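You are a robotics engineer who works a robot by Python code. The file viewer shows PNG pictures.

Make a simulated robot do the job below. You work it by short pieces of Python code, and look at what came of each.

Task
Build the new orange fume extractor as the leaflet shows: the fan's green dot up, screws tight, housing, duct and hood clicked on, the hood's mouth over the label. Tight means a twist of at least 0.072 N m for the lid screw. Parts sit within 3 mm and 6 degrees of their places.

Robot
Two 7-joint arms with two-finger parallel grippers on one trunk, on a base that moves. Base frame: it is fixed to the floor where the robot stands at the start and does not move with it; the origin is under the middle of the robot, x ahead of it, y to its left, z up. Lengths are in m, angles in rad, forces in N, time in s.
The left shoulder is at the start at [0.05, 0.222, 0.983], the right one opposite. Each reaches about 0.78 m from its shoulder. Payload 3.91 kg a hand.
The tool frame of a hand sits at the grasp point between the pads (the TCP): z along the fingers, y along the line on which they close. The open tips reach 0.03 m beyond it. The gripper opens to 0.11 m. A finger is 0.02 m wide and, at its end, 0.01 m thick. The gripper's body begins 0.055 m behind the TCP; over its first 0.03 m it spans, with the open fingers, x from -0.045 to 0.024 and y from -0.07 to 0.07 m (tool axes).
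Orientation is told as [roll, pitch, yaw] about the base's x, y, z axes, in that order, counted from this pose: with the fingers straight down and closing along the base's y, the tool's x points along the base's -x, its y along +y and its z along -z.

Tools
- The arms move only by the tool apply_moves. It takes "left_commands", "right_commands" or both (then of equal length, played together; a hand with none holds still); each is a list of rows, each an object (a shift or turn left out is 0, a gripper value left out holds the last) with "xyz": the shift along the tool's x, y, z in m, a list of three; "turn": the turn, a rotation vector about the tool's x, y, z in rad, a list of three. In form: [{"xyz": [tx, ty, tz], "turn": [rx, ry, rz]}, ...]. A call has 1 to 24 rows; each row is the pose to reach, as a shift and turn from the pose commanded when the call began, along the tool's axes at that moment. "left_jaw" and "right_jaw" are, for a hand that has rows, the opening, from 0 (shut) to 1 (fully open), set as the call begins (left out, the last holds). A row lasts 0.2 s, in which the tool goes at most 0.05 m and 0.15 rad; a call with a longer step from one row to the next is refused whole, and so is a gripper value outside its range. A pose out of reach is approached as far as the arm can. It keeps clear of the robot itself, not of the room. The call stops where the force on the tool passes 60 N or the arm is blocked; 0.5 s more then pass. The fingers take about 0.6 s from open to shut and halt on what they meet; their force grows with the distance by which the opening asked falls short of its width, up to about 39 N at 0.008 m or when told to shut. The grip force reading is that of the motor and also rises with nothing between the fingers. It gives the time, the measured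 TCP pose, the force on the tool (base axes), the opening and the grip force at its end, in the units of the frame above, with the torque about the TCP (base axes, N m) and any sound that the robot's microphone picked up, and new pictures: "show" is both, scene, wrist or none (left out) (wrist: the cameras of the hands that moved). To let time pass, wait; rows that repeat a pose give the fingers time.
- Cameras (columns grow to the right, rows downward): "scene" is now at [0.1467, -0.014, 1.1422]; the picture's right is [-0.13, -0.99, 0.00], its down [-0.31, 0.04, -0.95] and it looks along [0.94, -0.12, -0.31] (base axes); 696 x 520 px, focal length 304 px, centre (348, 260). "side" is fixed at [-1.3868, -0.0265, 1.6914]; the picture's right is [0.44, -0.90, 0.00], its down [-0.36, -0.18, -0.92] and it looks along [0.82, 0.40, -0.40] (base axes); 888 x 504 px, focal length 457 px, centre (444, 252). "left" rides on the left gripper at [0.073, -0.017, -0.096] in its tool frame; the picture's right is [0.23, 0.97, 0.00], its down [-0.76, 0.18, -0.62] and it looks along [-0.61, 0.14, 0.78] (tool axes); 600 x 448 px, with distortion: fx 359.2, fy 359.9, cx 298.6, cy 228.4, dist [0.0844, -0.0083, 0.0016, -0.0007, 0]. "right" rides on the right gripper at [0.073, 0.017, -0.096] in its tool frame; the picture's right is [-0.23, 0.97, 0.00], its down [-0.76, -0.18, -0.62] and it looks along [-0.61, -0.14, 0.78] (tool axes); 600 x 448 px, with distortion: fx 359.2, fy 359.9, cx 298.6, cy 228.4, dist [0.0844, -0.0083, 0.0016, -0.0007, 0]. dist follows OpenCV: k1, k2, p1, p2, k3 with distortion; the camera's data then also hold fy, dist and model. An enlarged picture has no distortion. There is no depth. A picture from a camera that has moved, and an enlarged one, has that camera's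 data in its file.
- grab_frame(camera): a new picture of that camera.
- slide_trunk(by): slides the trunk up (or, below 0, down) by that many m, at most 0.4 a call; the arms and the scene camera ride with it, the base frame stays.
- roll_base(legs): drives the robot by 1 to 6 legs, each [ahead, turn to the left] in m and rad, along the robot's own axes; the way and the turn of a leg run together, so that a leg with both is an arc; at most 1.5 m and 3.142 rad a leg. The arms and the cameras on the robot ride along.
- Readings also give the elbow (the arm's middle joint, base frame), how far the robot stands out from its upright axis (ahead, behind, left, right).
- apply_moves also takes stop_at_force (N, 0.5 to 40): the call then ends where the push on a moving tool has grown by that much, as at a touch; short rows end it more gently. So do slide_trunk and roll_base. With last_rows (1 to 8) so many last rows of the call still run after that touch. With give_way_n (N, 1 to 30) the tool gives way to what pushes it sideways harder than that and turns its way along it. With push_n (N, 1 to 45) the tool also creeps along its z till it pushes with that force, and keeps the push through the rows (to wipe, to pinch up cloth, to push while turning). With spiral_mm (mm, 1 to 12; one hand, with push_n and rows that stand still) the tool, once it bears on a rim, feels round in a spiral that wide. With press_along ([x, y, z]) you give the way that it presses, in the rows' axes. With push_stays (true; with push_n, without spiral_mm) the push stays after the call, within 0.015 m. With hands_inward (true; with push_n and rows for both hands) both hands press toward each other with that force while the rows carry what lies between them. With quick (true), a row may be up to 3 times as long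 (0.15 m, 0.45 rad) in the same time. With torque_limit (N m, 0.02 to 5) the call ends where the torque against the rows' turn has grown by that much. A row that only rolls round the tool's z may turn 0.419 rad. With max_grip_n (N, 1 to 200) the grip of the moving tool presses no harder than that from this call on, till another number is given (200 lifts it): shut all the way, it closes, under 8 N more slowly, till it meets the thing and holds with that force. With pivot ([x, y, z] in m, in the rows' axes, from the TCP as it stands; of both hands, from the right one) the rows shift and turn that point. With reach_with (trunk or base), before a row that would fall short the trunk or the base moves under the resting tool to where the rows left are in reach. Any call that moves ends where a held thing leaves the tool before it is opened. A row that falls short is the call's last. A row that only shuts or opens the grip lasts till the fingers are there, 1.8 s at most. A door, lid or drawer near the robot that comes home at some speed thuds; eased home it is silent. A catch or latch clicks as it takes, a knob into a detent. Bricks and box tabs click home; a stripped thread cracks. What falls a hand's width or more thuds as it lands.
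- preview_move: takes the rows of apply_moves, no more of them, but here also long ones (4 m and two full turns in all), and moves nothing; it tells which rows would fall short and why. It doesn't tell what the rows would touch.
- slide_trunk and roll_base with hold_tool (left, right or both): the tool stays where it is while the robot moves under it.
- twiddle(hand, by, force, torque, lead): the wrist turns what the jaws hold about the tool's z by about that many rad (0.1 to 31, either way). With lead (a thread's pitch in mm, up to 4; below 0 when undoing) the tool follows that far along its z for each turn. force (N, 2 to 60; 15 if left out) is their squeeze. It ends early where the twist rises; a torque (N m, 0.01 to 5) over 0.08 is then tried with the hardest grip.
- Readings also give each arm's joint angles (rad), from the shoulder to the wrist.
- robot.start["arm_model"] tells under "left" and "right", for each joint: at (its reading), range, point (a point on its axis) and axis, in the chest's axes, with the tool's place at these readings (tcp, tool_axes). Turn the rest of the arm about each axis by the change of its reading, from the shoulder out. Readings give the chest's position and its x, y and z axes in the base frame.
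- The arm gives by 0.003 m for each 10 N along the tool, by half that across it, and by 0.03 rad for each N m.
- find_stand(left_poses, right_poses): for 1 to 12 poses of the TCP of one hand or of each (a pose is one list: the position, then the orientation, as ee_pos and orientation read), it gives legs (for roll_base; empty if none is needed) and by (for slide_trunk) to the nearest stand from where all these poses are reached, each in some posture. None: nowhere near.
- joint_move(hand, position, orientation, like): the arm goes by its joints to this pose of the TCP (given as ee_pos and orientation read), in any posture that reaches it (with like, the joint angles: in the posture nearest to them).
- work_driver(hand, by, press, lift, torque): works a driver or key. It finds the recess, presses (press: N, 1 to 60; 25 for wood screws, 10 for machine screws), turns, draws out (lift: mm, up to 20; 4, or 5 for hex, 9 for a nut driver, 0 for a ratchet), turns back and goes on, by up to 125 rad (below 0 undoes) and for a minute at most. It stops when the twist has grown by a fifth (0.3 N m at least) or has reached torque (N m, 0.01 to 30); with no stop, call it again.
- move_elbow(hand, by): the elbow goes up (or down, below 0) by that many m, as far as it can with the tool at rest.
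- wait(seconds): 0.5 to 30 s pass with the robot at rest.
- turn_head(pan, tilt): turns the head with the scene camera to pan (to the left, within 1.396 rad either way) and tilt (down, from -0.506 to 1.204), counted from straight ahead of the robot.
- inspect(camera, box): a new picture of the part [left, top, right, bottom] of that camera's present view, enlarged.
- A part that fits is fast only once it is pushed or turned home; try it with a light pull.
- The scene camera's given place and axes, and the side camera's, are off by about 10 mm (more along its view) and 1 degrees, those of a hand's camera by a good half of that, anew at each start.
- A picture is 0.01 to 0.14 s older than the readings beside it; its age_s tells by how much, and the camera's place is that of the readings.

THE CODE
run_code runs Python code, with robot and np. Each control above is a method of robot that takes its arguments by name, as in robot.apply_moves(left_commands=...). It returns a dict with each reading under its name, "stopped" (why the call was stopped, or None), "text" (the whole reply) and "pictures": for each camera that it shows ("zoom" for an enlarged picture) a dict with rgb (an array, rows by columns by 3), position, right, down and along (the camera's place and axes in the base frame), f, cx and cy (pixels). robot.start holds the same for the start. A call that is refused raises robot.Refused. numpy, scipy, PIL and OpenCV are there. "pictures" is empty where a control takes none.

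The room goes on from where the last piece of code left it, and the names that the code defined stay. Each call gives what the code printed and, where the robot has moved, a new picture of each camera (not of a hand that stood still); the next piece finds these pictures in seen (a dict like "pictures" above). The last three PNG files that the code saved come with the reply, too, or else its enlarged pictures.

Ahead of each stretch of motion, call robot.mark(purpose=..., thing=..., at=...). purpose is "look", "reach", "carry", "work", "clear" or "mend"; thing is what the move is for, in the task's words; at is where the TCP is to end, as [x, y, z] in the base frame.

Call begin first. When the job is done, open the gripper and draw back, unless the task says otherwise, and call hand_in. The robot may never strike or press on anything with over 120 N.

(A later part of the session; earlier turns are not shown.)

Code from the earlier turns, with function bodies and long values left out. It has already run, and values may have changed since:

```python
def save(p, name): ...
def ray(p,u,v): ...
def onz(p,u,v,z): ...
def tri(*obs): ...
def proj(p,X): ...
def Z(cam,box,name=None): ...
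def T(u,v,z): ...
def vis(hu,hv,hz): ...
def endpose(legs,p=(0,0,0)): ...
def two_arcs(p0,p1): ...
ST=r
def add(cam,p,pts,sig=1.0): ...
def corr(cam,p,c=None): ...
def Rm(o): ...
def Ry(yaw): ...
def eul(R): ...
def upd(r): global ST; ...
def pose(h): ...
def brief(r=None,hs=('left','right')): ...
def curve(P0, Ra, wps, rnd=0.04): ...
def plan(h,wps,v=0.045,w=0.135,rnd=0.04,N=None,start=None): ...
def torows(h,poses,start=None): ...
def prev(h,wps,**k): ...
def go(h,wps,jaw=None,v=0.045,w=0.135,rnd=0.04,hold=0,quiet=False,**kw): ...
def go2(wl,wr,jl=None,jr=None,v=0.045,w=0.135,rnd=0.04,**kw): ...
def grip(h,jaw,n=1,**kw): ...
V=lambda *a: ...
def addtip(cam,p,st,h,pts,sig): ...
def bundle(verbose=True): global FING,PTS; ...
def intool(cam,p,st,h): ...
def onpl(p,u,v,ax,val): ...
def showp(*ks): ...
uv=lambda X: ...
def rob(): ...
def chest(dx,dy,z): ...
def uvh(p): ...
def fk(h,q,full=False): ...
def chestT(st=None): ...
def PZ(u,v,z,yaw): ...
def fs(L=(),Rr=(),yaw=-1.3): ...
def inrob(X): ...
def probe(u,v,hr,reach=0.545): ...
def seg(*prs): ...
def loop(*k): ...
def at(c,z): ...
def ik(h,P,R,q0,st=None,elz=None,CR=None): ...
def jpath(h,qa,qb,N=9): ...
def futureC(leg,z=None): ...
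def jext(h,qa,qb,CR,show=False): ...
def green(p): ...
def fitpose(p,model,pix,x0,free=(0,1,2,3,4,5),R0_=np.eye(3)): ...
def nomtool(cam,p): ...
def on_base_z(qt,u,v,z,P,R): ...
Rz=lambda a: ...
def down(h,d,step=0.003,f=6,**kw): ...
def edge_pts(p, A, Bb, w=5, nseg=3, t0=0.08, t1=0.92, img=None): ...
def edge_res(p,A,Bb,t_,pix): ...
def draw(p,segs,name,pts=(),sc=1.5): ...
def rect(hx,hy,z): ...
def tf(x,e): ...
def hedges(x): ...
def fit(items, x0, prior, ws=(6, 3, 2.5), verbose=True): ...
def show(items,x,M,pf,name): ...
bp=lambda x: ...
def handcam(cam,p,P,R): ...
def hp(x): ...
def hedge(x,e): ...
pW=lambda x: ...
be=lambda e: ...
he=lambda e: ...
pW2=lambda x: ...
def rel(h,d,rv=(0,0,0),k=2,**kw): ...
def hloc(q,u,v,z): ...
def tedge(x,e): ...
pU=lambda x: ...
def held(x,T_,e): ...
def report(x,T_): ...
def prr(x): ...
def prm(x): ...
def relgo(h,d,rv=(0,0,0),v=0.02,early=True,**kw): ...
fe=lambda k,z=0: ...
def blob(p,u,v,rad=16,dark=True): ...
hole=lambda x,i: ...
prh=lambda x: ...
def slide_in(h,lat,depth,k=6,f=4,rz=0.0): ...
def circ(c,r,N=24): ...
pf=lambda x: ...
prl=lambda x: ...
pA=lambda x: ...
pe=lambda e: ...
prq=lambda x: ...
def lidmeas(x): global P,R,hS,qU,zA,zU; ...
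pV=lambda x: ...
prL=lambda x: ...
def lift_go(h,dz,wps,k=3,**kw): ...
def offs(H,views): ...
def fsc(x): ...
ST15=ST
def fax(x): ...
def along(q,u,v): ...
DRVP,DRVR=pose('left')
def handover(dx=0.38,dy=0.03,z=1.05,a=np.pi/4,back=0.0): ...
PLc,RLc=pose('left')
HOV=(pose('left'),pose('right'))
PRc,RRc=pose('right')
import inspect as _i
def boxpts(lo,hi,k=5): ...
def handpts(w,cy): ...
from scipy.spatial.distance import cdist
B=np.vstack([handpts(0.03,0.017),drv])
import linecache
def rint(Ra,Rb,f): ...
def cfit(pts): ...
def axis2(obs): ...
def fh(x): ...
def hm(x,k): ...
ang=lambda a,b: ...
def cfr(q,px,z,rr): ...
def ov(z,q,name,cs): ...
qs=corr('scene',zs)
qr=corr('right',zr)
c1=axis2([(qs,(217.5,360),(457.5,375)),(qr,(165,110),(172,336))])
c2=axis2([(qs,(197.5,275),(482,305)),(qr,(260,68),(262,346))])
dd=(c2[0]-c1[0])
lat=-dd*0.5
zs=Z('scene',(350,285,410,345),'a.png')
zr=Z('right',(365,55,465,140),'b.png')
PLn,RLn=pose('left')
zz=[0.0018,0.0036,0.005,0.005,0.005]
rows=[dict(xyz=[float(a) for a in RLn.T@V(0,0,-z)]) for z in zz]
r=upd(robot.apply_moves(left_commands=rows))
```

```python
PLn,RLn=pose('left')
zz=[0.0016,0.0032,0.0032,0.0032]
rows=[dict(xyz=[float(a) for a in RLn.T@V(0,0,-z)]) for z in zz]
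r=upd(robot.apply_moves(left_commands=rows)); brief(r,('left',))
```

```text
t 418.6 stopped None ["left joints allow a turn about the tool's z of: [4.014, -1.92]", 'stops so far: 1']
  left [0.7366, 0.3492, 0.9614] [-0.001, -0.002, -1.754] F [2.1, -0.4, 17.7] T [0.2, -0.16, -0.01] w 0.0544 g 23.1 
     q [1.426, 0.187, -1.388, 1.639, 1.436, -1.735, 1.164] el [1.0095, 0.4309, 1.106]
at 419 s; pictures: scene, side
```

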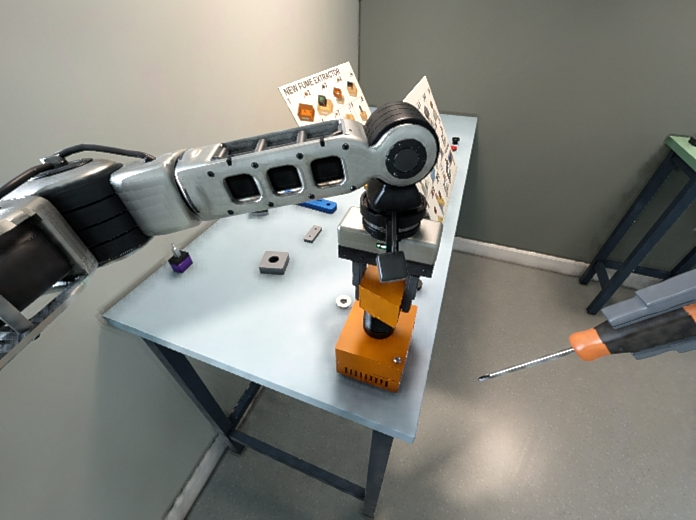

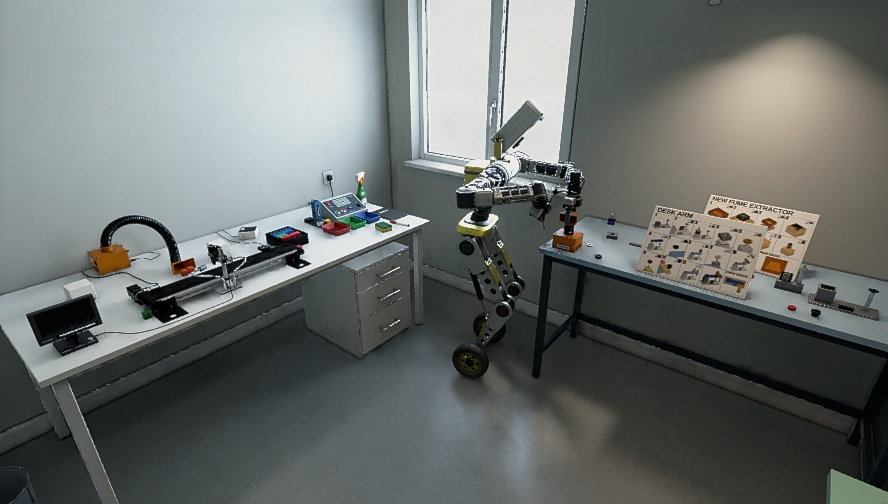

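```python
PLn,RLn=pose('left')
yb=-0.183; eu=V(np.cos(yb),np.sin(yb),0); ev=V(-np.sin(yb),np.cos(yb),0); ez=V(0,0,1)
AX=V(0.7380,0.3478,0)
def Rtilt(a):
    z_=-ev*np.sin(a)-ez*np.cos(a); x_=ev*np.cos(a)-ez*np.sin(a); return np.array([x_,np.cross(z_,x_),z_]).T
print(eul(Rtilt(0)),eul(RLn))
a1=np.radians(73); RT=Rtilt(a1); PT=at(AX,0.8985)-RT[:,2]*0.020
wps=[(PLn+ev*0.035+V(0,0,0.004),Rtilt(np.radians(25))),(at(AX,0.935)+ev*0.050,Rtilt(np.radians(55))),(PT+ev*0.018+V(0,0,0.004),RT),(PT,RT)]
ps=plan('left',wps,v=0.03,rnd=0.015)
def hand2(w):
    return np.vstack([boxpts((-.01,w/2,-.055),(.01,w/2+.016,.03),7),boxpts((-.01,-w/2-.016,-.055),(.01,-w/2,.03),7),boxpts((-.045,-.07,-.13),(.024,.07,-.055),15),boxpts((.05,-.042,-.125),(.103,.008,-.08),6)])
def sd_box(X,c,h):
    L=np.c_[(X-c)@eu,(X-c)@ev,(X-c)@ez]; d=np.abs(L)-h; return np.linalg.norm(np.maximum(d,0),axis=1)+np.minimum(d.max(1),0)
A=hand2(0.078); fing=len(A)-15**3-216
for P,R in ps:
    X=A@R.T+P
    print((P*1000).round(),round(np.degrees(np.arccos(-R[2,2]))),'hood body',round(sd_box(X[fing:],at(AX,0.9575),V(.028,.045,.0225)).min()*1000),'fingers',round(sd_box(X[:fing],at(AX,0.9575),V(.028,.045,.0225)).min()*1000),'box',round(sd_box(X,at(AX,0.84),V(.05,.058,.039)).min()*1000),'minz',X[:,2].min().round(3))
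X=hand2(0.046)@RT.T+PT; print('closed',sd_box(X,at(AX,0.9575),V(.028,.045,.0225)).min())
print(robot.preview_move(left_commands=torows('left',ps))['text'])
q=np.array(ST['left_joint angles'])
for P,R in ps[::3]+ps[-1:]:
    q,e=ik('left',P,R,q); print(q.round(2),round(e,3),[uv(chestT()[0]+chestT()[1]@x) for x in fk('left',q,True)[2][[3,5]]])
```

```text
[ 0.      0.     -1.7538] [-0.001 -0.002 -1.754]
[738. 354. 962.] 4 hood body 35 fingers 9 box 52 minz 0.931
[739. 364. 963.] 11 hood body 33 fingers 9 box 53 minz 0.932
[741. 373. 964.] 18 hood body 34 fingers 9 box 53 minz 0.932
[743. 381. 962.] 25 hood body 34 fingers 10 box 51 minz 0.93
[744. 386. 957.] 32 hood body 33 fingers 10 box 48 minz 0.927
[745. 390. 951.] 39 hood body 31 fingers 10 box 42 minz 0.921
[746. 393. 944.] 46 hood body 30 fingers 11 box 37 minz 0.916
[746. 394. 936.] 53 hood body 30 fingers 11 box 31 minz 0.901
[746. 393. 927.] 61 hood body 29 fingers 11 box 24 minz 0.876
[745. 388. 916.] 68 hood body 29 fingers 12 box 17 minz 0.851
[743. 377. 907.] 73 hood body 24 fingers 17 box 9 minz 0.832
[741. 367. 904.] 73 hood body 14 fingers 17 box 7 minz 0.829
closed 0.013292939553308646
every row is in reach
[ 1.43  0.21 -1.39  1.72  1.39 -1.71  1.21] 0.0 [(0.885, 0.662, 1.106), (0.632, 0.531, 1.152)]
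[ 1.4   0.3  -1.46  2.1   1.02 -1.67  1.47] 0.0 [(0.908, 0.676, 1.098), (0.626, 0.627, 1.134)]
[ 1.34  0.32 -1.68  2.31  0.48 -1.7   1.68] 0.0 [(0.912, 0.684, 1.077), (0.623, 0.696, 1.075)]
[ 1.27  0.28 -2.    2.27 -0.12 -1.75  1.85] 0.0 [(0.9, 0.685, 1.05), (0.622, 0.729, 0.988)]
[ 1.26  0.27 -2.06  2.16 -0.24 -1.7   1.89] 0.0 [(0.897, 0.685, 1.046), (0.623, 0.714, 0.96)]
at 419 s; pictures: scene, side
```

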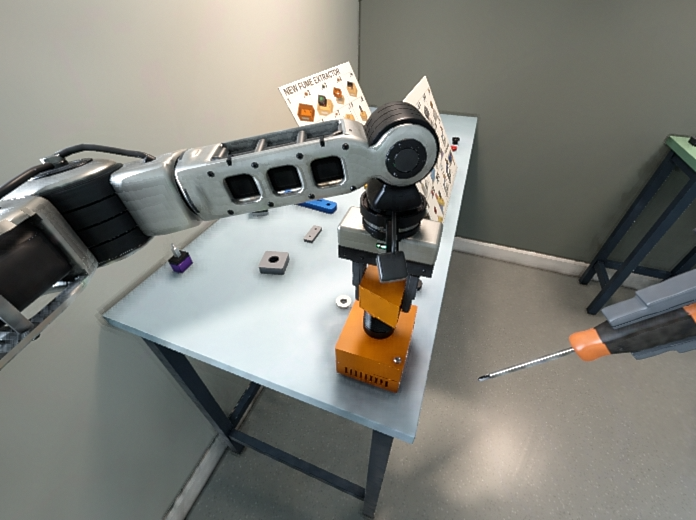

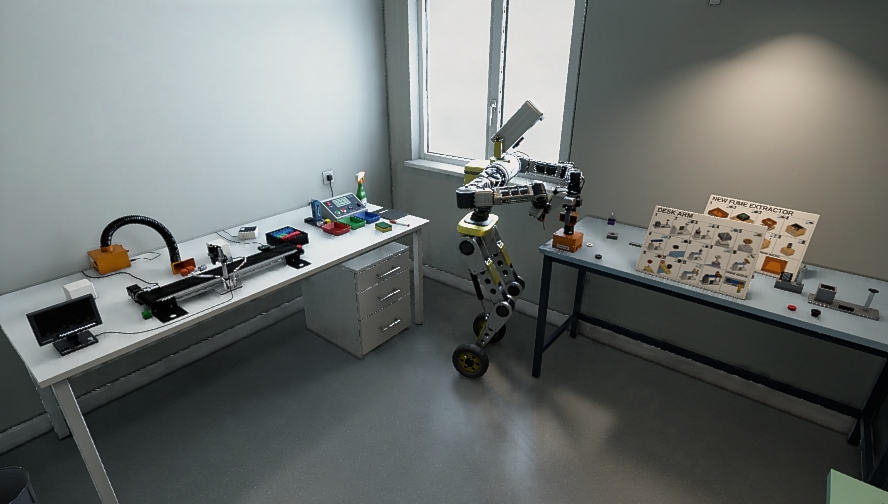

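```python
robot.mark(purpose='mend',thing='let go of the hood, take hold of the duct',at=[float(a) for a in PT])
r=rel('left',V(0,0,0.008),k=2)
r=upd(robot.apply_moves(left_commands=[dict(xyz=[0,0,0])]*2,left_jaw=0.80)); print(r['left_grip_width'],r.get('heard'))
PT=at(AX,0.9000)-RT[:,2]*0.020
PLn,RLn=pose('left')
wps=[(PLn+ev*0.035+V(0,0,0.004),Rtilt(np.radians(25))),(at(AX,0.937)+ev*0.050,Rtilt(np.radians(55))),(PT+ev*0.020+V(0,0,0.004),RT),(PT,RT)]
r=go('left',wps,v=0.022,w=0.11,rnd=0.015)
zs=Z('scene',(335,265,435,365),'a.png')
zr=Z('right',(340,15,520,160),'b.png')
```

```text
t 419.3 stopped None ["left joints allow a turn about the tool's z of: [4.014, -1.92]", 'stops so far: 1']
  left [0.7366, 0.3492, 0.9615] [-0.001, -0.001, -1.754] F [0.8, 0.1, -0.1] T [-0.01, -0.01, 0.0] w 0.0544 g 23.6 
     q [1.428, 0.188, -1.386, 1.642, 1.438, -1.737, 1.168] el [1.0095, 0.4309, 1.106]
0.0885 None
t 423.3 stopped None ["left joints allow a turn about the tool's z of: [5.76, -2.094]", 'stops so far: 1']
  left [0.7402, 0.3665, 0.9043] [-0.016, -1.277, -1.742] F [0.3, 0.1, 0.4] T [0.03, 0.0, -0.01] w 0.0885 g 0.0 
     q [1.286, 0.251, -2.087, 2.164, -0.229, -1.703, 1.93] el [1.0316, 0.4466, 1.0543]
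at 423 s; pictures: scene, left, side, a.png, b.png
```

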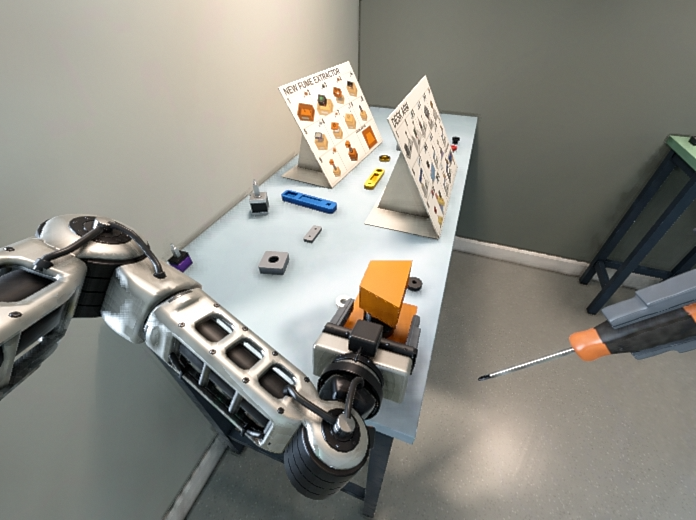

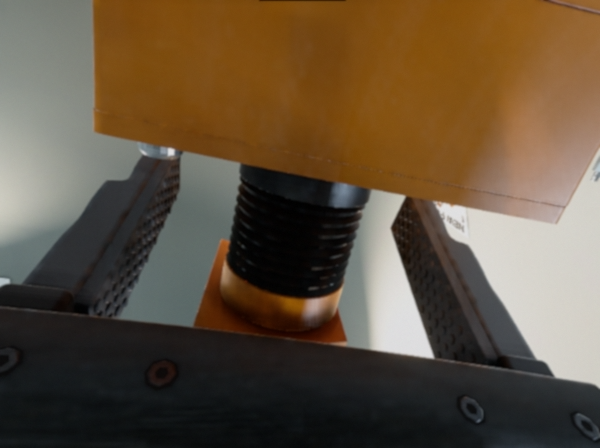

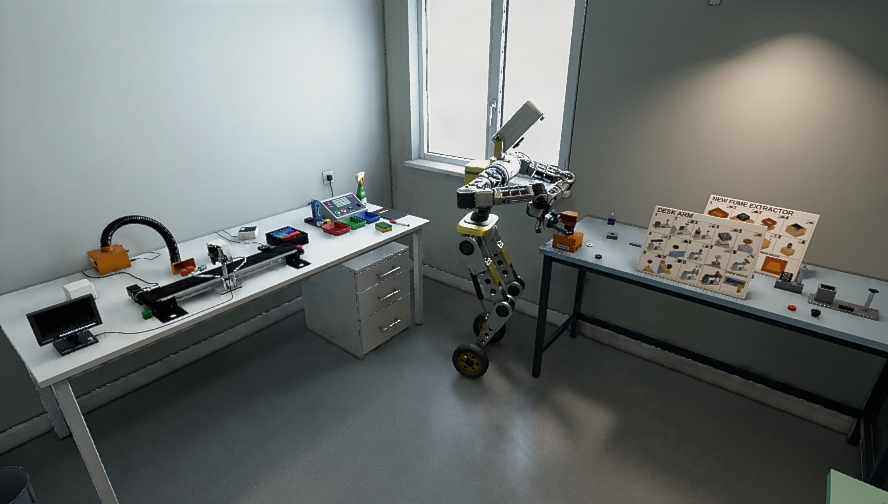

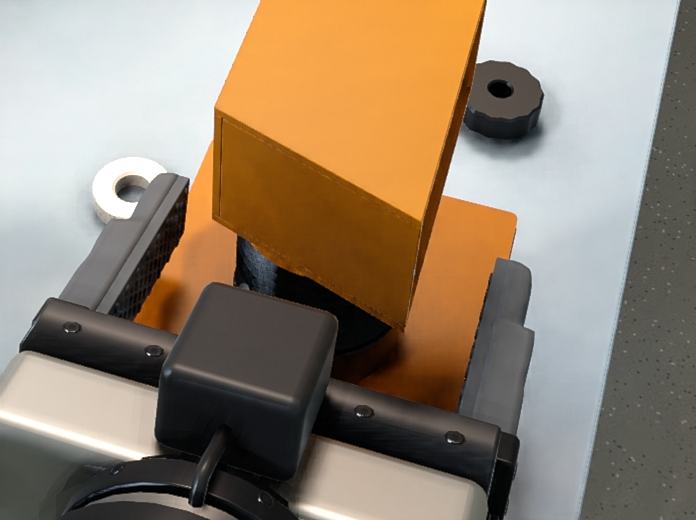

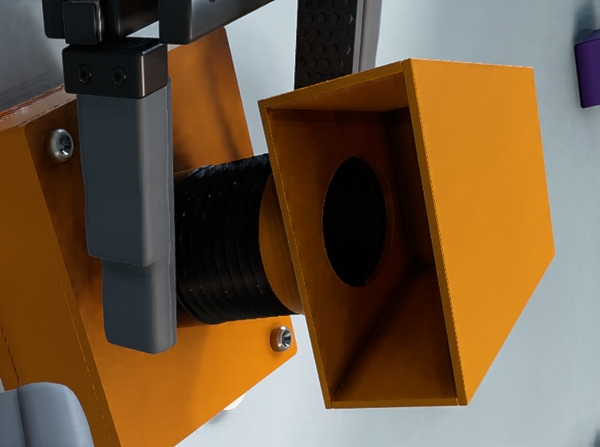

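```python
zl=Z('left',(150,130,450,355),'a.png'); qt=nomtool('left',zl); PLn,RLn=pose('left')
print('duct in tool by arm',(RLn.T@(at(AX,0.90)-PLn)).round(4))
for y in(-0.0445,0.0445): print(proj(qt,V(0.01,y,0.03)).round(),proj(qt,V(-0.01,y,0.03)).round())
ql_=corr('left',zl)
for z in(0.885,0.90,0.93): print(z,[proj(ql_,at(AX,z)+eu*s_).round() for s_ in(-0.0245,0.0245)])
```

```text
duct in tool by arm [-0.0013  0.0013  0.0192]
[67. 29.] [ 65. 117.]
[509. 118.] [473. 192.]
0.885 [array([175.,  59.]), array([428., 110.])]
0.9 [array([162., 135.]), array([407., 181.])]
0.93 [array([141., 272.]), array([369., 309.])]
at 423 s; pictures: a.png
```

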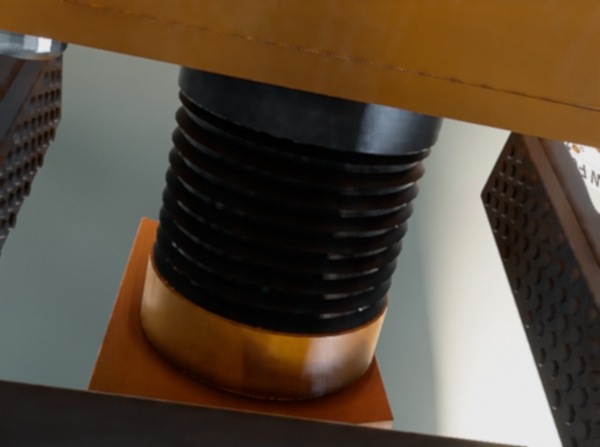

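```python
robot.mark(purpose='mend',thing='grip the duct and press it home',at=[0.7415,0.3663,0.903])
r=upd(robot.apply_moves(left_commands=[dict(xyz=[0,0.0013,0])]*7,left_jaw=0.0,max_grip_n=15)); brief(r,('left',))
assert 0.043<r['left_grip_width']<0.052
r=rel('left',V(0,0,-0.007),k=3)
zs=Z('scene',(335,265,435,365),'a.png')
zr=Z('right',(340,15,520,160),'b.png')
```

```text
t 425.1 stopped None ["left joints allow a turn about the tool's z of: [5.76, -2.094]", 'stops so far: 1']
  left [0.7424, 0.3655, 0.9052] [-0.014, -1.277, -1.742] F [-0.3, -0.8, -0.2] T [-0.01, 0.0, -0.01] w 0.0523 g 0.0 
     q [1.288, 0.257, -2.087, 2.166, -0.23, -1.702, 1.93] el [1.0295, 0.447, 1.0539]
Traceback (most recent call last):
  File "code167", line 3, in <module>
    assert 0.043<r['left_grip_width']<0.052
           ^^^^^^^^^^^^^^^^^^^^^^^^^^^^^^^^
AssertionError
at 425 s; pictures: scene, left, side
```

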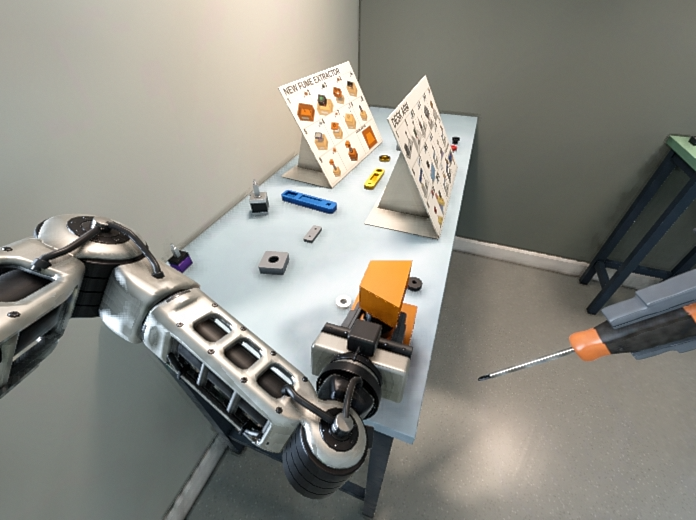

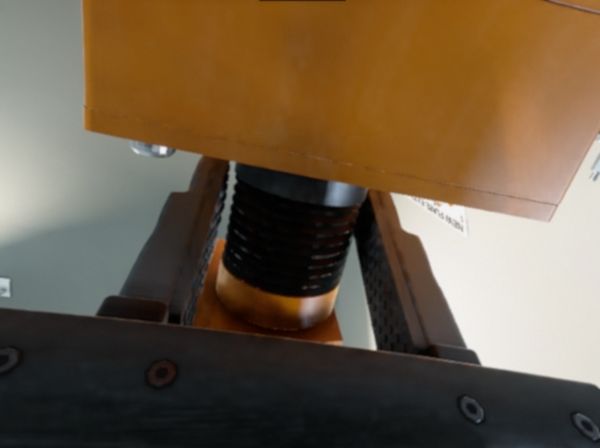

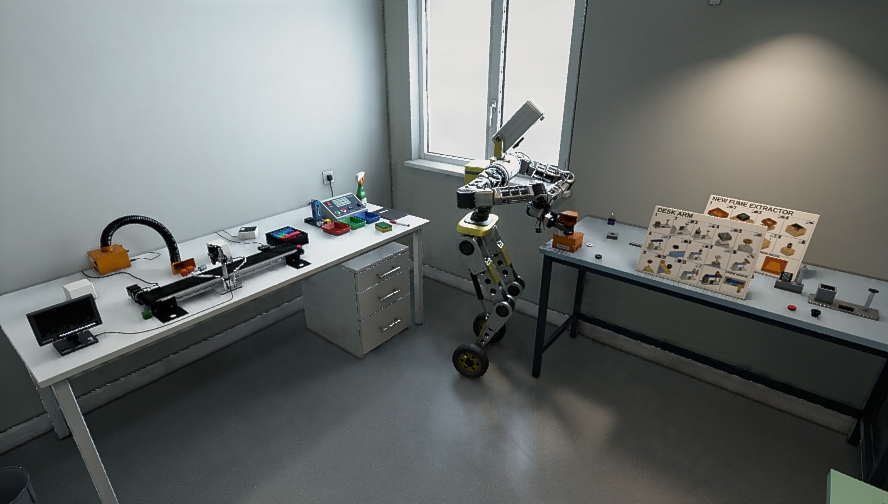

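```python
r=upd(robot.wait(seconds=0.6)); brief(r,('left',))
assert 0.043<r['left_grip_width']<0.051 and r['left_grasp_force']>7
r=rel('left',V(0,0,-0.007),k=3)
zs=Z('scene',(335,265,435,365),'a.png')
zr=Z('right',(340,15,520,160),'b.png')
```

```text
t 426.0 stopped None ['stops so far: 1']
  left [0.7425, 0.3654, 0.9051] [-0.014, -1.277, -1.742] F [-0.6, 0.6, 0.5] T [0.01, -0.03, -0.03] w 0.0473 g 14.7 
     q [1.286, 0.257, -2.087, 2.166, -0.23, -1.702, 1.93] el [1.0295, 0.447, 1.0539]
t 426.8 stopped None ["left joints allow a turn about the tool's z of: [5.76, -2.094]", 'heard: snap', 'stops so far: 1']
  left [0.7424, 0.3661, 0.904] [-0.025, -1.298, -1.731] F [2.9, 1.2, 14.0] T [-0.23, 0.09, 0.01] w 0.0473 g 14.9 
     q [1.278, 0.257, -2.094, 2.157, -0.258, -1.705, 1.936] el [1.0304, 0.4476, 1.0521]
at 427 s; pictures: scene, left, side, a.png, b.png
```

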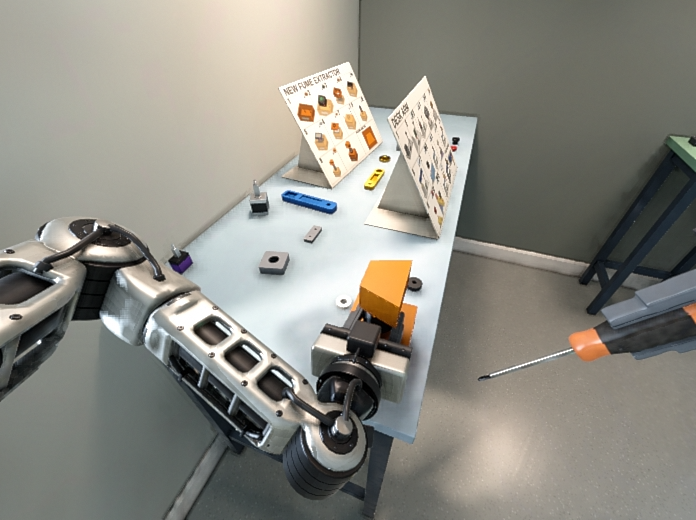

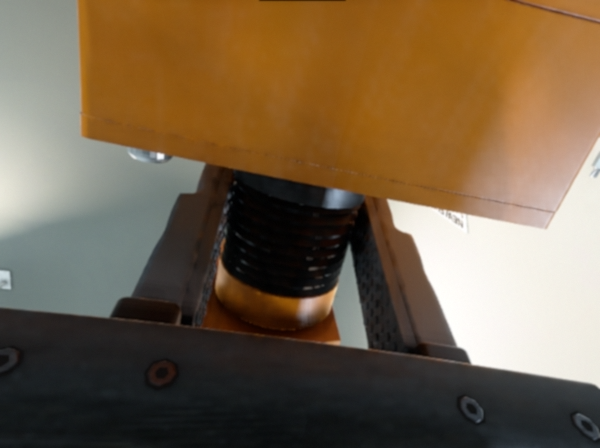

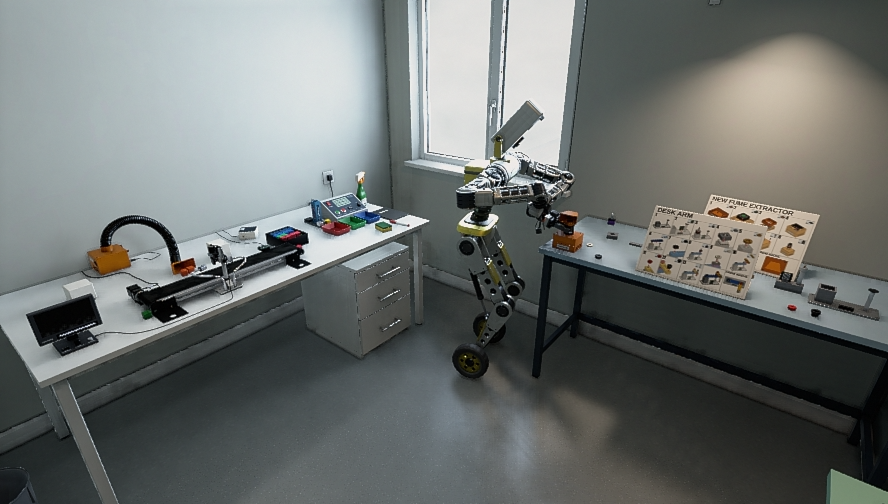

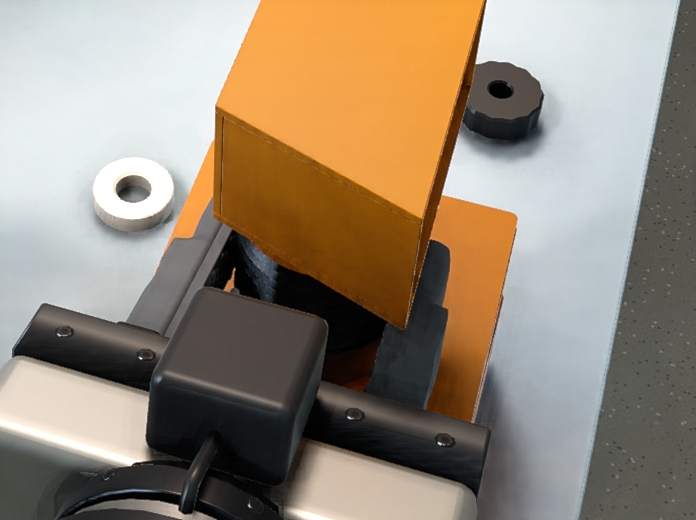

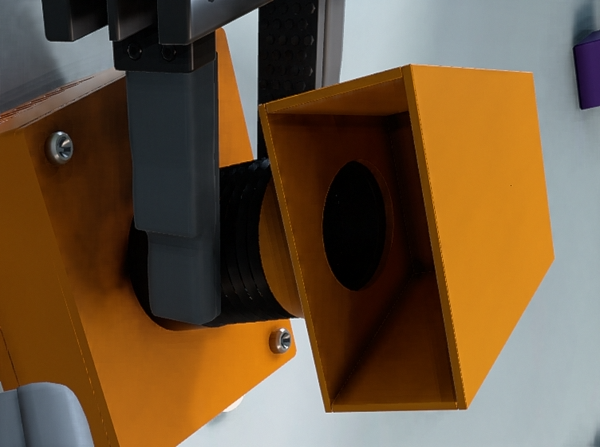

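```python
zr0=Z('right',(295,30,415,150))
robot.mark(purpose='work',thing='light pull on the duct',at=[0.7424,0.3657,0.909])
r=rel('left',V(0,0,0.0125),k=5)
zr=Z('right',(295,30,415,150),'a.png'); save(zr0,'b.png')
zl=robot.grab_frame(camera='left')['pictures']['left']
zsd=Z('side',(540,200,610,260),'c.png')
```

```text
t 428.3 stopped None ["left joints allow a turn about the tool's z of: [5.76, -2.094]", 'stops so far: 1']
  left [0.7432, 0.3648, 0.9097] [-0.008, -1.272, -1.75] F [-1.0, -0.8, -4.1] T [0.12, 0.04, 0.04] w 0.0472 g 15.2 
     q [1.292, 0.265, -2.068, 2.18, -0.215, -1.698, 1.909] el [1.0338, 0.4477, 1.054]
at 428 s; pictures: scene, left, side, a.png, b.png, c.png
```

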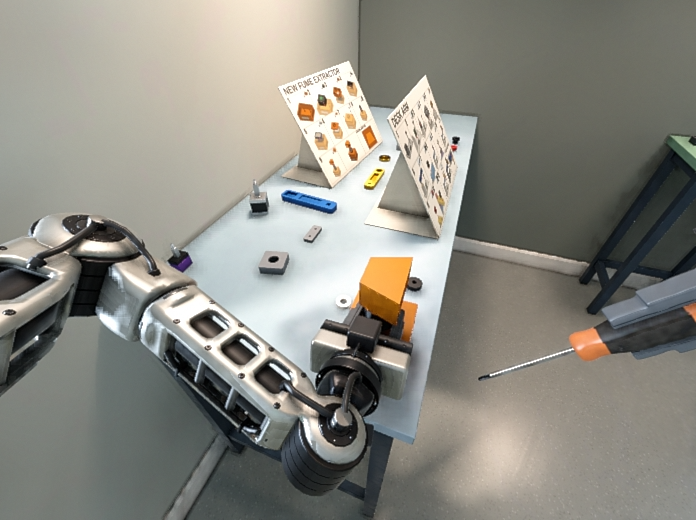

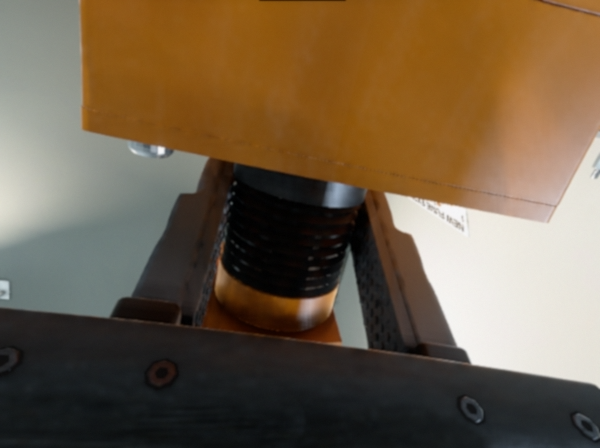

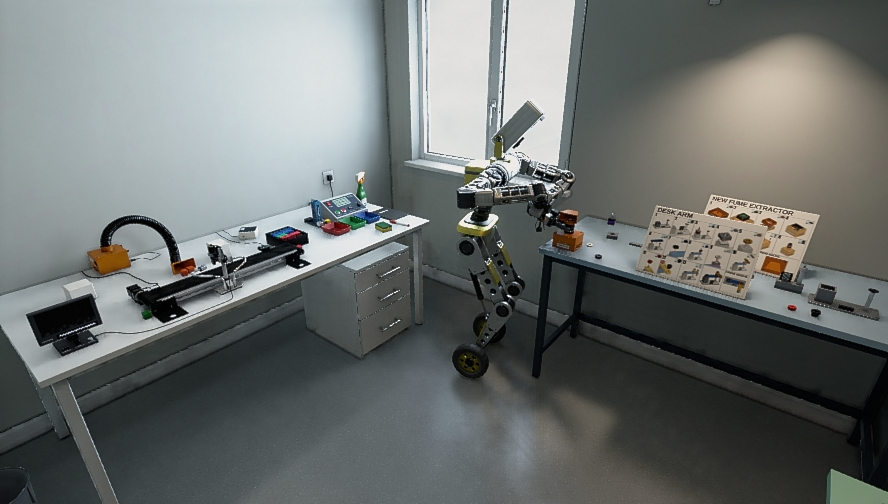

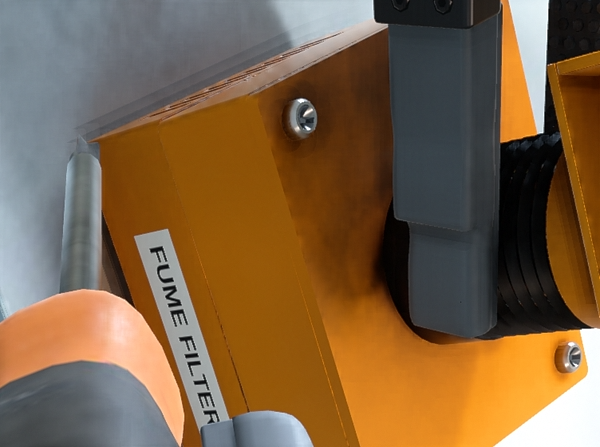

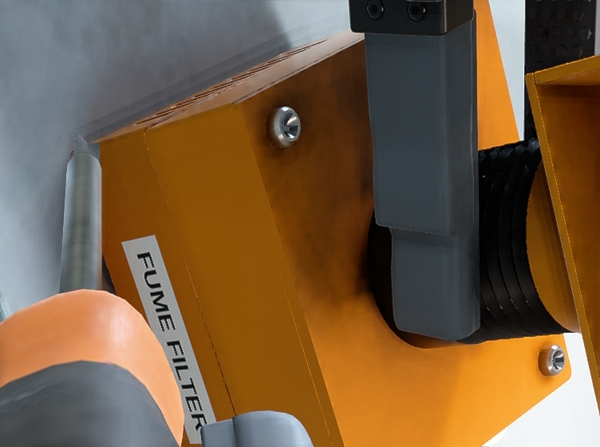

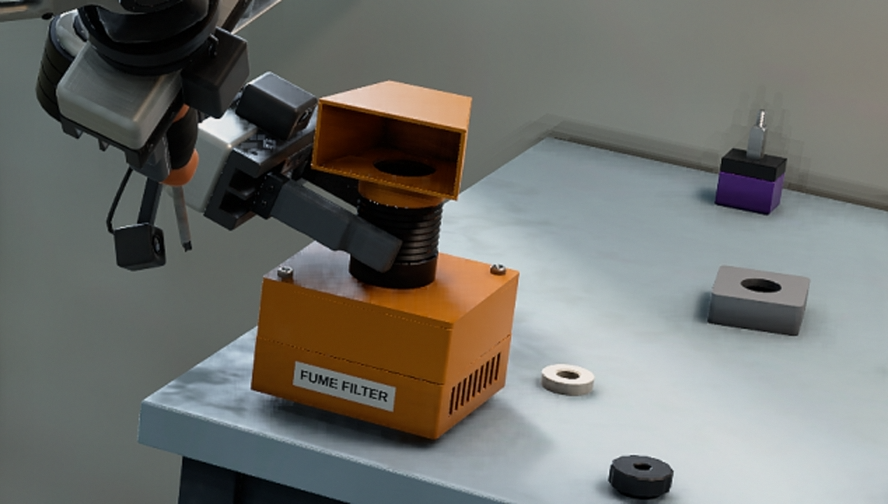

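```python
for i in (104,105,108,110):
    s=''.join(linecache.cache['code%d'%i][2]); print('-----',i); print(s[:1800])
print({k:ST15[k] for k in('robot x, y, heading','chest position','left_ee_pos','left_elbow','right_ee_pos','head pan, tilt','left_joint angles')})
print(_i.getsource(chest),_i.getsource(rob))
print(DRVP,eul(DRVR),[(p,eul(R)) for p,R in HOV])
```

```text
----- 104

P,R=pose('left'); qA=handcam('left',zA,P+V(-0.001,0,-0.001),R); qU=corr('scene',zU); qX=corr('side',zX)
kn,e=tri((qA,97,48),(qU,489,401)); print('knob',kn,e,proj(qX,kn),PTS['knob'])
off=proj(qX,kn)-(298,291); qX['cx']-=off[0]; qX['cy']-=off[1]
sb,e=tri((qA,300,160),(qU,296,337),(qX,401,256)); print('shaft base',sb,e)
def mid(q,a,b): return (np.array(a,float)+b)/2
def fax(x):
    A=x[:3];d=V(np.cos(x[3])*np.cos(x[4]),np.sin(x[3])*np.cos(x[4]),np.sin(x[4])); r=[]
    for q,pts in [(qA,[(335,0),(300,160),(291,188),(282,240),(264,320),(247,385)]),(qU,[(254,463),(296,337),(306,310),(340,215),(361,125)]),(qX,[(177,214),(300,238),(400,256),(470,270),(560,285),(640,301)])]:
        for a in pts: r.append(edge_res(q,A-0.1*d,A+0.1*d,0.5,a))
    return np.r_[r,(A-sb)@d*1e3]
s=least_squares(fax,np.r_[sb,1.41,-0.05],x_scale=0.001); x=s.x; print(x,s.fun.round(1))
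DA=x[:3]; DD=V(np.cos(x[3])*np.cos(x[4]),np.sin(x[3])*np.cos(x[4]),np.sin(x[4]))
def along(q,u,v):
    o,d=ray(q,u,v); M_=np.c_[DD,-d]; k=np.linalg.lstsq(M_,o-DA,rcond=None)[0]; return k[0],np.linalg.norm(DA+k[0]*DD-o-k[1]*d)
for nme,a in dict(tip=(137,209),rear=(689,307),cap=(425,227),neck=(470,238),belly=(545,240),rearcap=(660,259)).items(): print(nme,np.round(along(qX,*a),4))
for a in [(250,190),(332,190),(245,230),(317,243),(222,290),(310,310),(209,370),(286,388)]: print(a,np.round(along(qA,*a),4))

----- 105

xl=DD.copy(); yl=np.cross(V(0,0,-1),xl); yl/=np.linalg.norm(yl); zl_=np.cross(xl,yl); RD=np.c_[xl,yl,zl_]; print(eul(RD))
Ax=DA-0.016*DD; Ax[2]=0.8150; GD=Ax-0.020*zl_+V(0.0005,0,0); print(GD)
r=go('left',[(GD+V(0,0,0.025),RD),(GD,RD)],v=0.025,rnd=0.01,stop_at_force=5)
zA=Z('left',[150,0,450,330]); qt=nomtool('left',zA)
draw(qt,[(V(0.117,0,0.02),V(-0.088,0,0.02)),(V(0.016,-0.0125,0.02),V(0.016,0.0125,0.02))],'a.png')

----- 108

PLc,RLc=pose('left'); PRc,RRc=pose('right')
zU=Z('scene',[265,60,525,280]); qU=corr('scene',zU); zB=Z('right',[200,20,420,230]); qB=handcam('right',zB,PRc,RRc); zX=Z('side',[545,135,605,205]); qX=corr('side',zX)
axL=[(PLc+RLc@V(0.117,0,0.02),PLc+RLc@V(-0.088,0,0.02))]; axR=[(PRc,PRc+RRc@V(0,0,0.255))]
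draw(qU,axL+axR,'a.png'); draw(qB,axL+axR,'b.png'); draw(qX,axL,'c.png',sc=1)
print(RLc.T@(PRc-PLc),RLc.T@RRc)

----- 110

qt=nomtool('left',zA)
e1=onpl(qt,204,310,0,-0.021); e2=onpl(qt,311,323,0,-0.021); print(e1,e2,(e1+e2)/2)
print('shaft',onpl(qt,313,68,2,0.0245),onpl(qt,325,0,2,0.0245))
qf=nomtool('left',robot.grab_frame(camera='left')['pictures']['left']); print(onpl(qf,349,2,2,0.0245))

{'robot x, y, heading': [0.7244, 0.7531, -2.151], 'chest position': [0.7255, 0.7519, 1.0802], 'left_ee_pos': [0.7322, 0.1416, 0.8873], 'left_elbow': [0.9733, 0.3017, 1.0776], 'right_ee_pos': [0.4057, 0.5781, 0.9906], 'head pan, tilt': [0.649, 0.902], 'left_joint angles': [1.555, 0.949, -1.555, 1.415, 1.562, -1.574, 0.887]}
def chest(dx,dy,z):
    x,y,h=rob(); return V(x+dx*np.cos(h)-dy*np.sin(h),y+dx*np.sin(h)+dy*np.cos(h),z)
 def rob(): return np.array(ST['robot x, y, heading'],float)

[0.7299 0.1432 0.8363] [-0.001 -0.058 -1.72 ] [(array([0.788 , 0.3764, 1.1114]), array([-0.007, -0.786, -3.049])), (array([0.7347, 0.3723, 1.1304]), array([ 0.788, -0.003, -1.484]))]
at 428 s; pictures: none, as the robot has not moved
```

```python
UPH=V(0,0,0.03)
(PLh,RLh),(PRh,RRh)=HOV
PLn,RLn=pose('left'); PLn=PLn-V(0,0,0.0045); PRn,RRn=pose('right')
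Lpre=PLh+UPH-RLh[:,2]*0.055
wl=[(PLn+ev*0.06+V(0,0,0.025),RLn),(V(0.80,0.45,1.06),rint(RLn,RLh,0.45)),(Lpre+V(0.02,0.02,0.005),RLh),(Lpre,RLh)]
wr=[(V(0.55,0.40,1.17),rint(RRn,RRh,0.6)),(PRh+UPH+V(-0.05,0,0.012),RRh),(PRh+UPH,RRh)]
pl=plan('left',wl,rnd=0.03,start=(PLn,RLn)); print(len(pl),len(plan('right',wr)))
N=len(pl)+3
pr_2=[(PRn,RRn)]*5+plan('right',wr,N=N-5); pl=pl+[pl[-1]]*3
A=np.vstack([hand2(0.075),boxpts((-.085,-.03,-.13),(-.045,.03,-.07),4),boxpts((-.05,-.05,-.24),(.05,.05,-.13),5)])
for a,b in zip(pl,pr_2):
    XA=A@a[1].T+a[0]; XB=B@b[1].T+b[0]
    print((a[0]*1000).round(),(b[0]*1000).round(),'L-R',round(cdist(XA,XB).min()*1000),'L-hood',round(sd_box(XA,at(AX,0.9575),V(.028,.045,.0225)).min()*1000),'L-box',round(sd_box(XA,at(AX,0.84),V(.05,.058,.039)).min()*1000),'R-hood',round(sd_box(XB,at(AX,0.9575),V(.028,.045,.0225)).min()*1000))
print(robot.preview_move(left_commands=torows('left',pl),right_commands=torows('right',pr_2))['text'])
```

```text
14 9
[747. 384. 913.] [ 499.  429. 1040.] L-R 68 L-hood 11 L-box 16 R-hood 107
[755. 418. 934.] [ 499.  429. 1040.] L-R 82 L-hood 6 L-box 36 R-hood 107
[766. 430. 963.] [ 499.  429. 1040.] L-R 90 L-hood 16 L-box 64 R-hood 107
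[775. 436. 989.] [ 499.  429. 1040.] L-R 105 L-hood 23 L-box 90 R-hood 107
[ 784.  441. 1015.] [ 499.  429. 1040.] L-R 126 L-hood 37 L-box 117 R-hood 107
[ 793.  446. 1041.] [ 504.  426. 1054.] L-R 139 L-hood 57 L-box 143 R-hood 100
[ 802.  445. 1065.] [ 515.  420. 1081.] L-R 140 L-hood 78 L-box 166 R-hood 87
[ 810.  439. 1087.] [ 526.  414. 1109.] L-R 139 L-hood 96 L-box 187 R-hood 76
[ 818.  431. 1107.] [ 537.  408. 1136.] L-R 137 L-hood 115 L-box 207 R-hood 74
[ 825.  423. 1128.] [ 554.  401. 1159.] L-R 132 L-hood 134 L-box 227 R-hood 76
[ 833.  414. 1149.] [ 581.  394. 1170.] L-R 128 L-hood 154 L-box 246 R-hood 72
[ 840.  405. 1169.] [ 610.  388. 1171.] L-R 129 L-hood 173 L-box 266 R-hood 70
[ 838.  391. 1183.] [ 640.  382. 1172.] L-R 112 L-hood 184 L-box 278 R-hood 70
[ 827.  380. 1180.] [ 670.  376. 1171.] L-R 74 L-hood 178 L-box 274 R-hood 71
[ 827.  380. 1180.] [ 699.  373. 1169.] L-R 57 L-hood 178 L-box 274 R-hood 80
[ 827.  380. 1180.] [ 723.  372. 1163.] L-R 42 L-hood 178 L-box 274 R-hood 91
[ 827.  380. 1180.] [ 735.  372. 1160.] L-R 34 L-hood 178 L-box 274 R-hood 97
left hand would fall short: row 3, 4, 5, 6, 7, 8, 9, 10, 11, 12, 13, 14, 15, 16, 17 (row 3: joint 4 at its end (1 is at the shoulder); short by 0.007 m and 0.035 rad; another posture of the arm reaches the last pose; with reach_with the robot looks for a place from which the rows are in reach)
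at 428 s; pictures: scene, side
```

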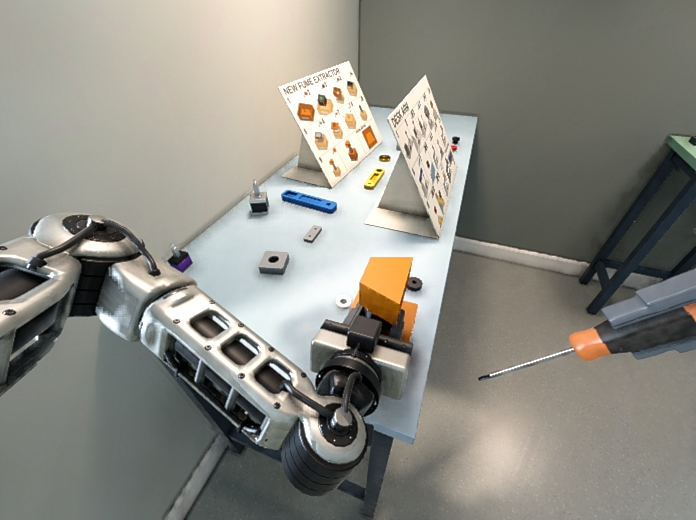

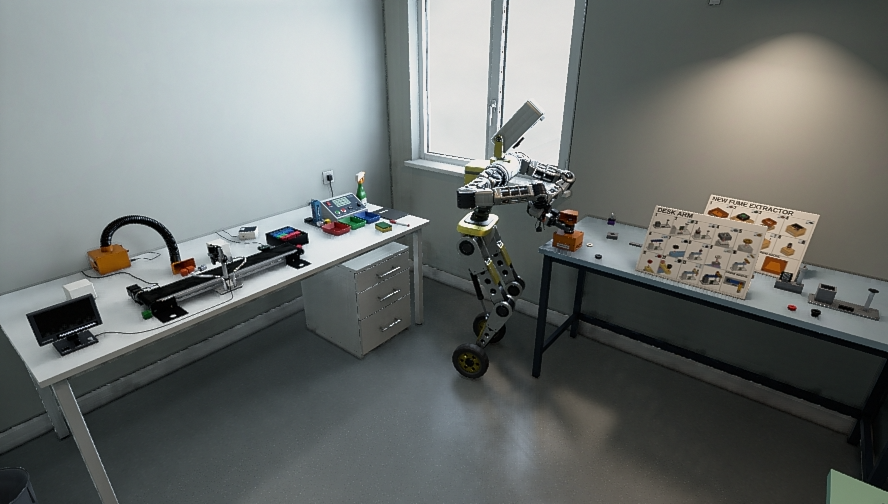

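```python
R20=Rtilt(np.radians(22))
wl=[(PLn+ev*0.022+V(0,0,0.005),RLn),(at(AX,0.94)+ev*0.048,Rtilt(np.radians(55))),(at(AX,1.035)+ev*0.035,R20),(V(0.80,0.375,1.12),rint(R20,RLh,0.55)),(Lpre+V(0.004,0,0.004),RLh),(Lpre,RLh)]
wr=[(V(0.55,0.40,1.17),rint(RRn,RRh,0.6)),(PRh+UPH+V(-0.05,0,0.012),RRh),(PRh+UPH,RRh)]
pl=plan('left',wl,rnd=0.015,start=(PLn,RLn),v=0.04); print(len(pl))
pl=pl+[pl[-1]]*2; N=len(pl)
pr_2=[(PRn,RRn)]*(N-11)+plan('right',wr,N=11)
A=np.vstack([hand2(0.086),boxpts((-.085,-.03,-.13),(-.045,.03,-.07),4),boxpts((-.05,-.05,-.24),(.05,.05,-.13),5)])
for a,b in zip(pl,pr_2):
    XA=A@a[1].T+a[0]; XB=B@b[1].T+b[0]
    print((a[0]*1000).round(),(b[0]*1000).round(),'L-R',round(cdist(XA,XB).min()*1000),'L-hood',round(sd_box(XA,at(AX,0.9575),V(.028,.045,.0225)).min()*1000),'L-box',round(sd_box(XA,at(AX,0.84),V(.05,.058,.039)).min()*1000),'R-hood',round(sd_box(XB,at(AX,0.9575),V(.028,.045,.0225)).min()*1000))
ext=plan('left',[(PLh+UPH,RLh)],start=pl[-1],N=2)
print(N,robot.preview_move(left_commands=torows('left',(pl+ext)[:24]),right_commands=torows('right',(pr_2+[pr_2[-1]]*2)[:24]))['text'])
```

```text
18
[746. 383. 911.] [ 499.  429. 1040.] L-R 67 L-hood 17 L-box 13 R-hood 107
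[747. 391. 925.] [ 499.  429. 1040.] L-R 71 L-hood 14 L-box 24 R-hood 107
[747. 393. 939.] [ 499.  429. 1040.] L-R 75 L-hood 15 L-box 35 R-hood 107
[746. 393. 958.] [ 499.  429. 1040.] L-R 79 L-hood 15 L-box 52 R-hood 107
[746. 390. 980.] [ 499.  429. 1040.] L-R 86 L-hood 15 L-box 72 R-hood 107
[ 745.  387. 1003.] [ 499.  429. 1040.] L-R 95 L-hood 15 L-box 93 R-hood 107
[ 745.  384. 1025.] [ 499.  429. 1040.] L-R 108 L-hood 20 L-box 115 R-hood 107
[ 754.  381. 1049.] [ 499.  429. 1040.] L-R 128 L-hood 39 L-box 138 R-hood 107
[ 764.  380. 1064.] [ 499.  429. 1040.] L-R 146 L-hood 55 L-box 152 R-hood 107
[ 774.  378. 1080.] [ 505.  426. 1055.] L-R 149 L-hood 71 L-box 168 R-hood 99
[ 784.  377. 1095.] [ 517.  419. 1085.] L-R 138 L-hood 88 L-box 184 R-hood 86
[ 794.  376. 1111.] [ 529.  412. 1116.] L-R 128 L-hood 104 L-box 200 R-hood 74
[ 802.  376. 1125.] [ 542.  405. 1145.] L-R 117 L-hood 120 L-box 216 R-hood 75
[ 809.  376. 1140.] [ 566.  397. 1166.] L-R 104 L-hood 135 L-box 231 R-hood 74
[ 816.  377. 1154.] [ 598.  390. 1171.] L-R 100 L-hood 150 L-box 246 R-hood 70
[ 823.  378. 1168.] [ 630.  384. 1171.] L-R 94 L-hood 166 L-box 261 R-hood 70
[ 828.  379. 1179.] [ 663.  377. 1172.] L-R 80 L-hood 178 L-box 273 R-hood 71
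[ 827.  380. 1180.] [ 696.  373. 1169.] L-R 60 L-hood 179 L-box 274 R-hood 78
[ 827.  380. 1180.] [ 722.  372. 1164.] L-R 46 L-hood 179 L-box 274 R-hood 90
[ 827.  380. 1180.] [ 735.  372. 1160.] L-R 39 L-hood 179 L-box 274 R-hood 97
20 every row is in reach
at 428 s; pictures: scene, side
```

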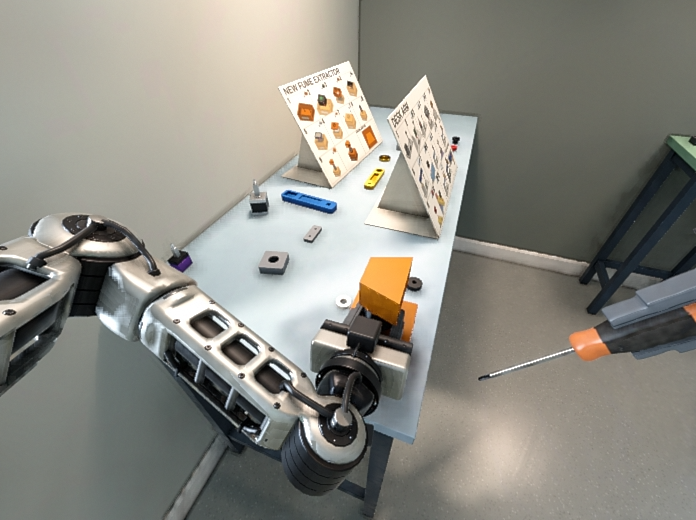

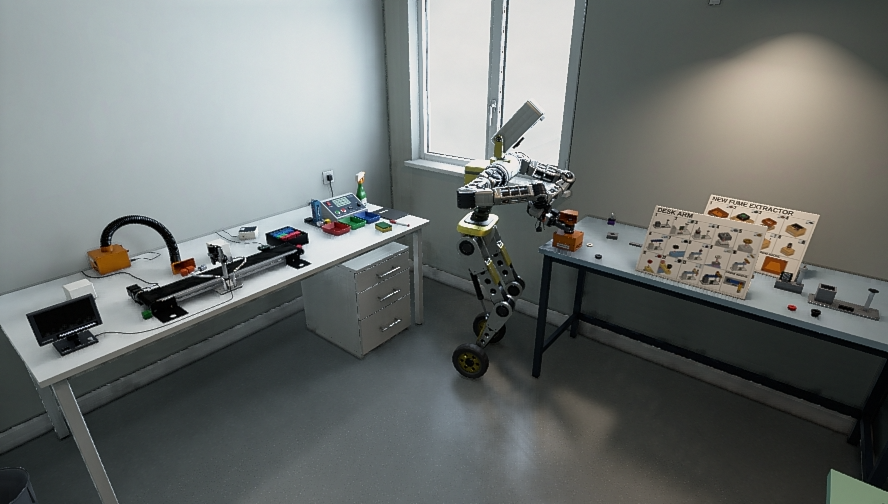

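```python
robot.mark(purpose='work',thing='set the extractor down',at=[0.7425,0.3654,0.9051])
r=rel('left',V(0,0,-0.0056),k=3)
assert r['left_ft_force'][2]>-2.0 and not r.get('heard')
robot.mark(purpose='clear',thing='duct',at=[0.745,0.384,1.03])
r=upd(robot.apply_moves(left_commands=[dict(xyz=[0,0,0])]*2,left_jaw=0.80)); print(r['left_grip_width'],r.get('heard'))
assert r['left_grip_width']>0.08
PLn,RLn=pose('left')
wl[0]=(PLn+ev*0.022+V(0,0,0.005),RLn)
pl=plan('left',wl,rnd=0.015,v=0.04); pl=pl+[pl[-1]]*2; N=len(pl)
pr_2=[pose('right')]*(N-11)+plan('right',wr,N=11)
robot.mark(purpose='carry',thing='screwdriver, back to the left hand',at=[float(a) for a in PRh+UPH])
r=upd(robot.apply_moves(left_commands=torows('left',pl),right_commands=torows('right',pr_2))); brief(r)
zs=Z('scene',(325,250,445,400),'a.png')
zl=Z('left',(150,0,450,330)); PLc,RLc=pose('left'); PRc,RRc=pose('right'); qt=nomtool('left',zl)
draw(qt,[(V(0.117,0,0.078),V(-0.088,0,0.078)),(V(0.016,-0.0125,0.078),V(0.016,0.0125,0.078))],'b.png')
print(RLc.T@(PRc-PLc),RLh.T@(PRh-PLh))
```

```text
t 429.1 stopped None ["left joints allow a turn about the tool's z of: [5.76, -2.094]", 'stops so far: 1']
  left [0.743, 0.3643, 0.9062] [-0.009, -1.273, -1.747] F [-0.7, -0.5, -4.2] T [0.1, -0.01, 0.01] w 0.0472 g 15.0 
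     q [1.293, 0.257, -2.086, 2.173, -0.218, -1.702, 1.929] el [1.031, 0.447, 1.0562]
Traceback (most recent call last):
  File "code174", line 3, in <module>
    assert r['left_ft_force'][2]>-2.0 and not r.get('heard')
           ^^^^^^^^^^^^^^^^^^^^^^^^^^^^^^^^^^^^^^^^^^^^^^^^^
AssertionError
at 429 s; pictures: scene, left, side
```

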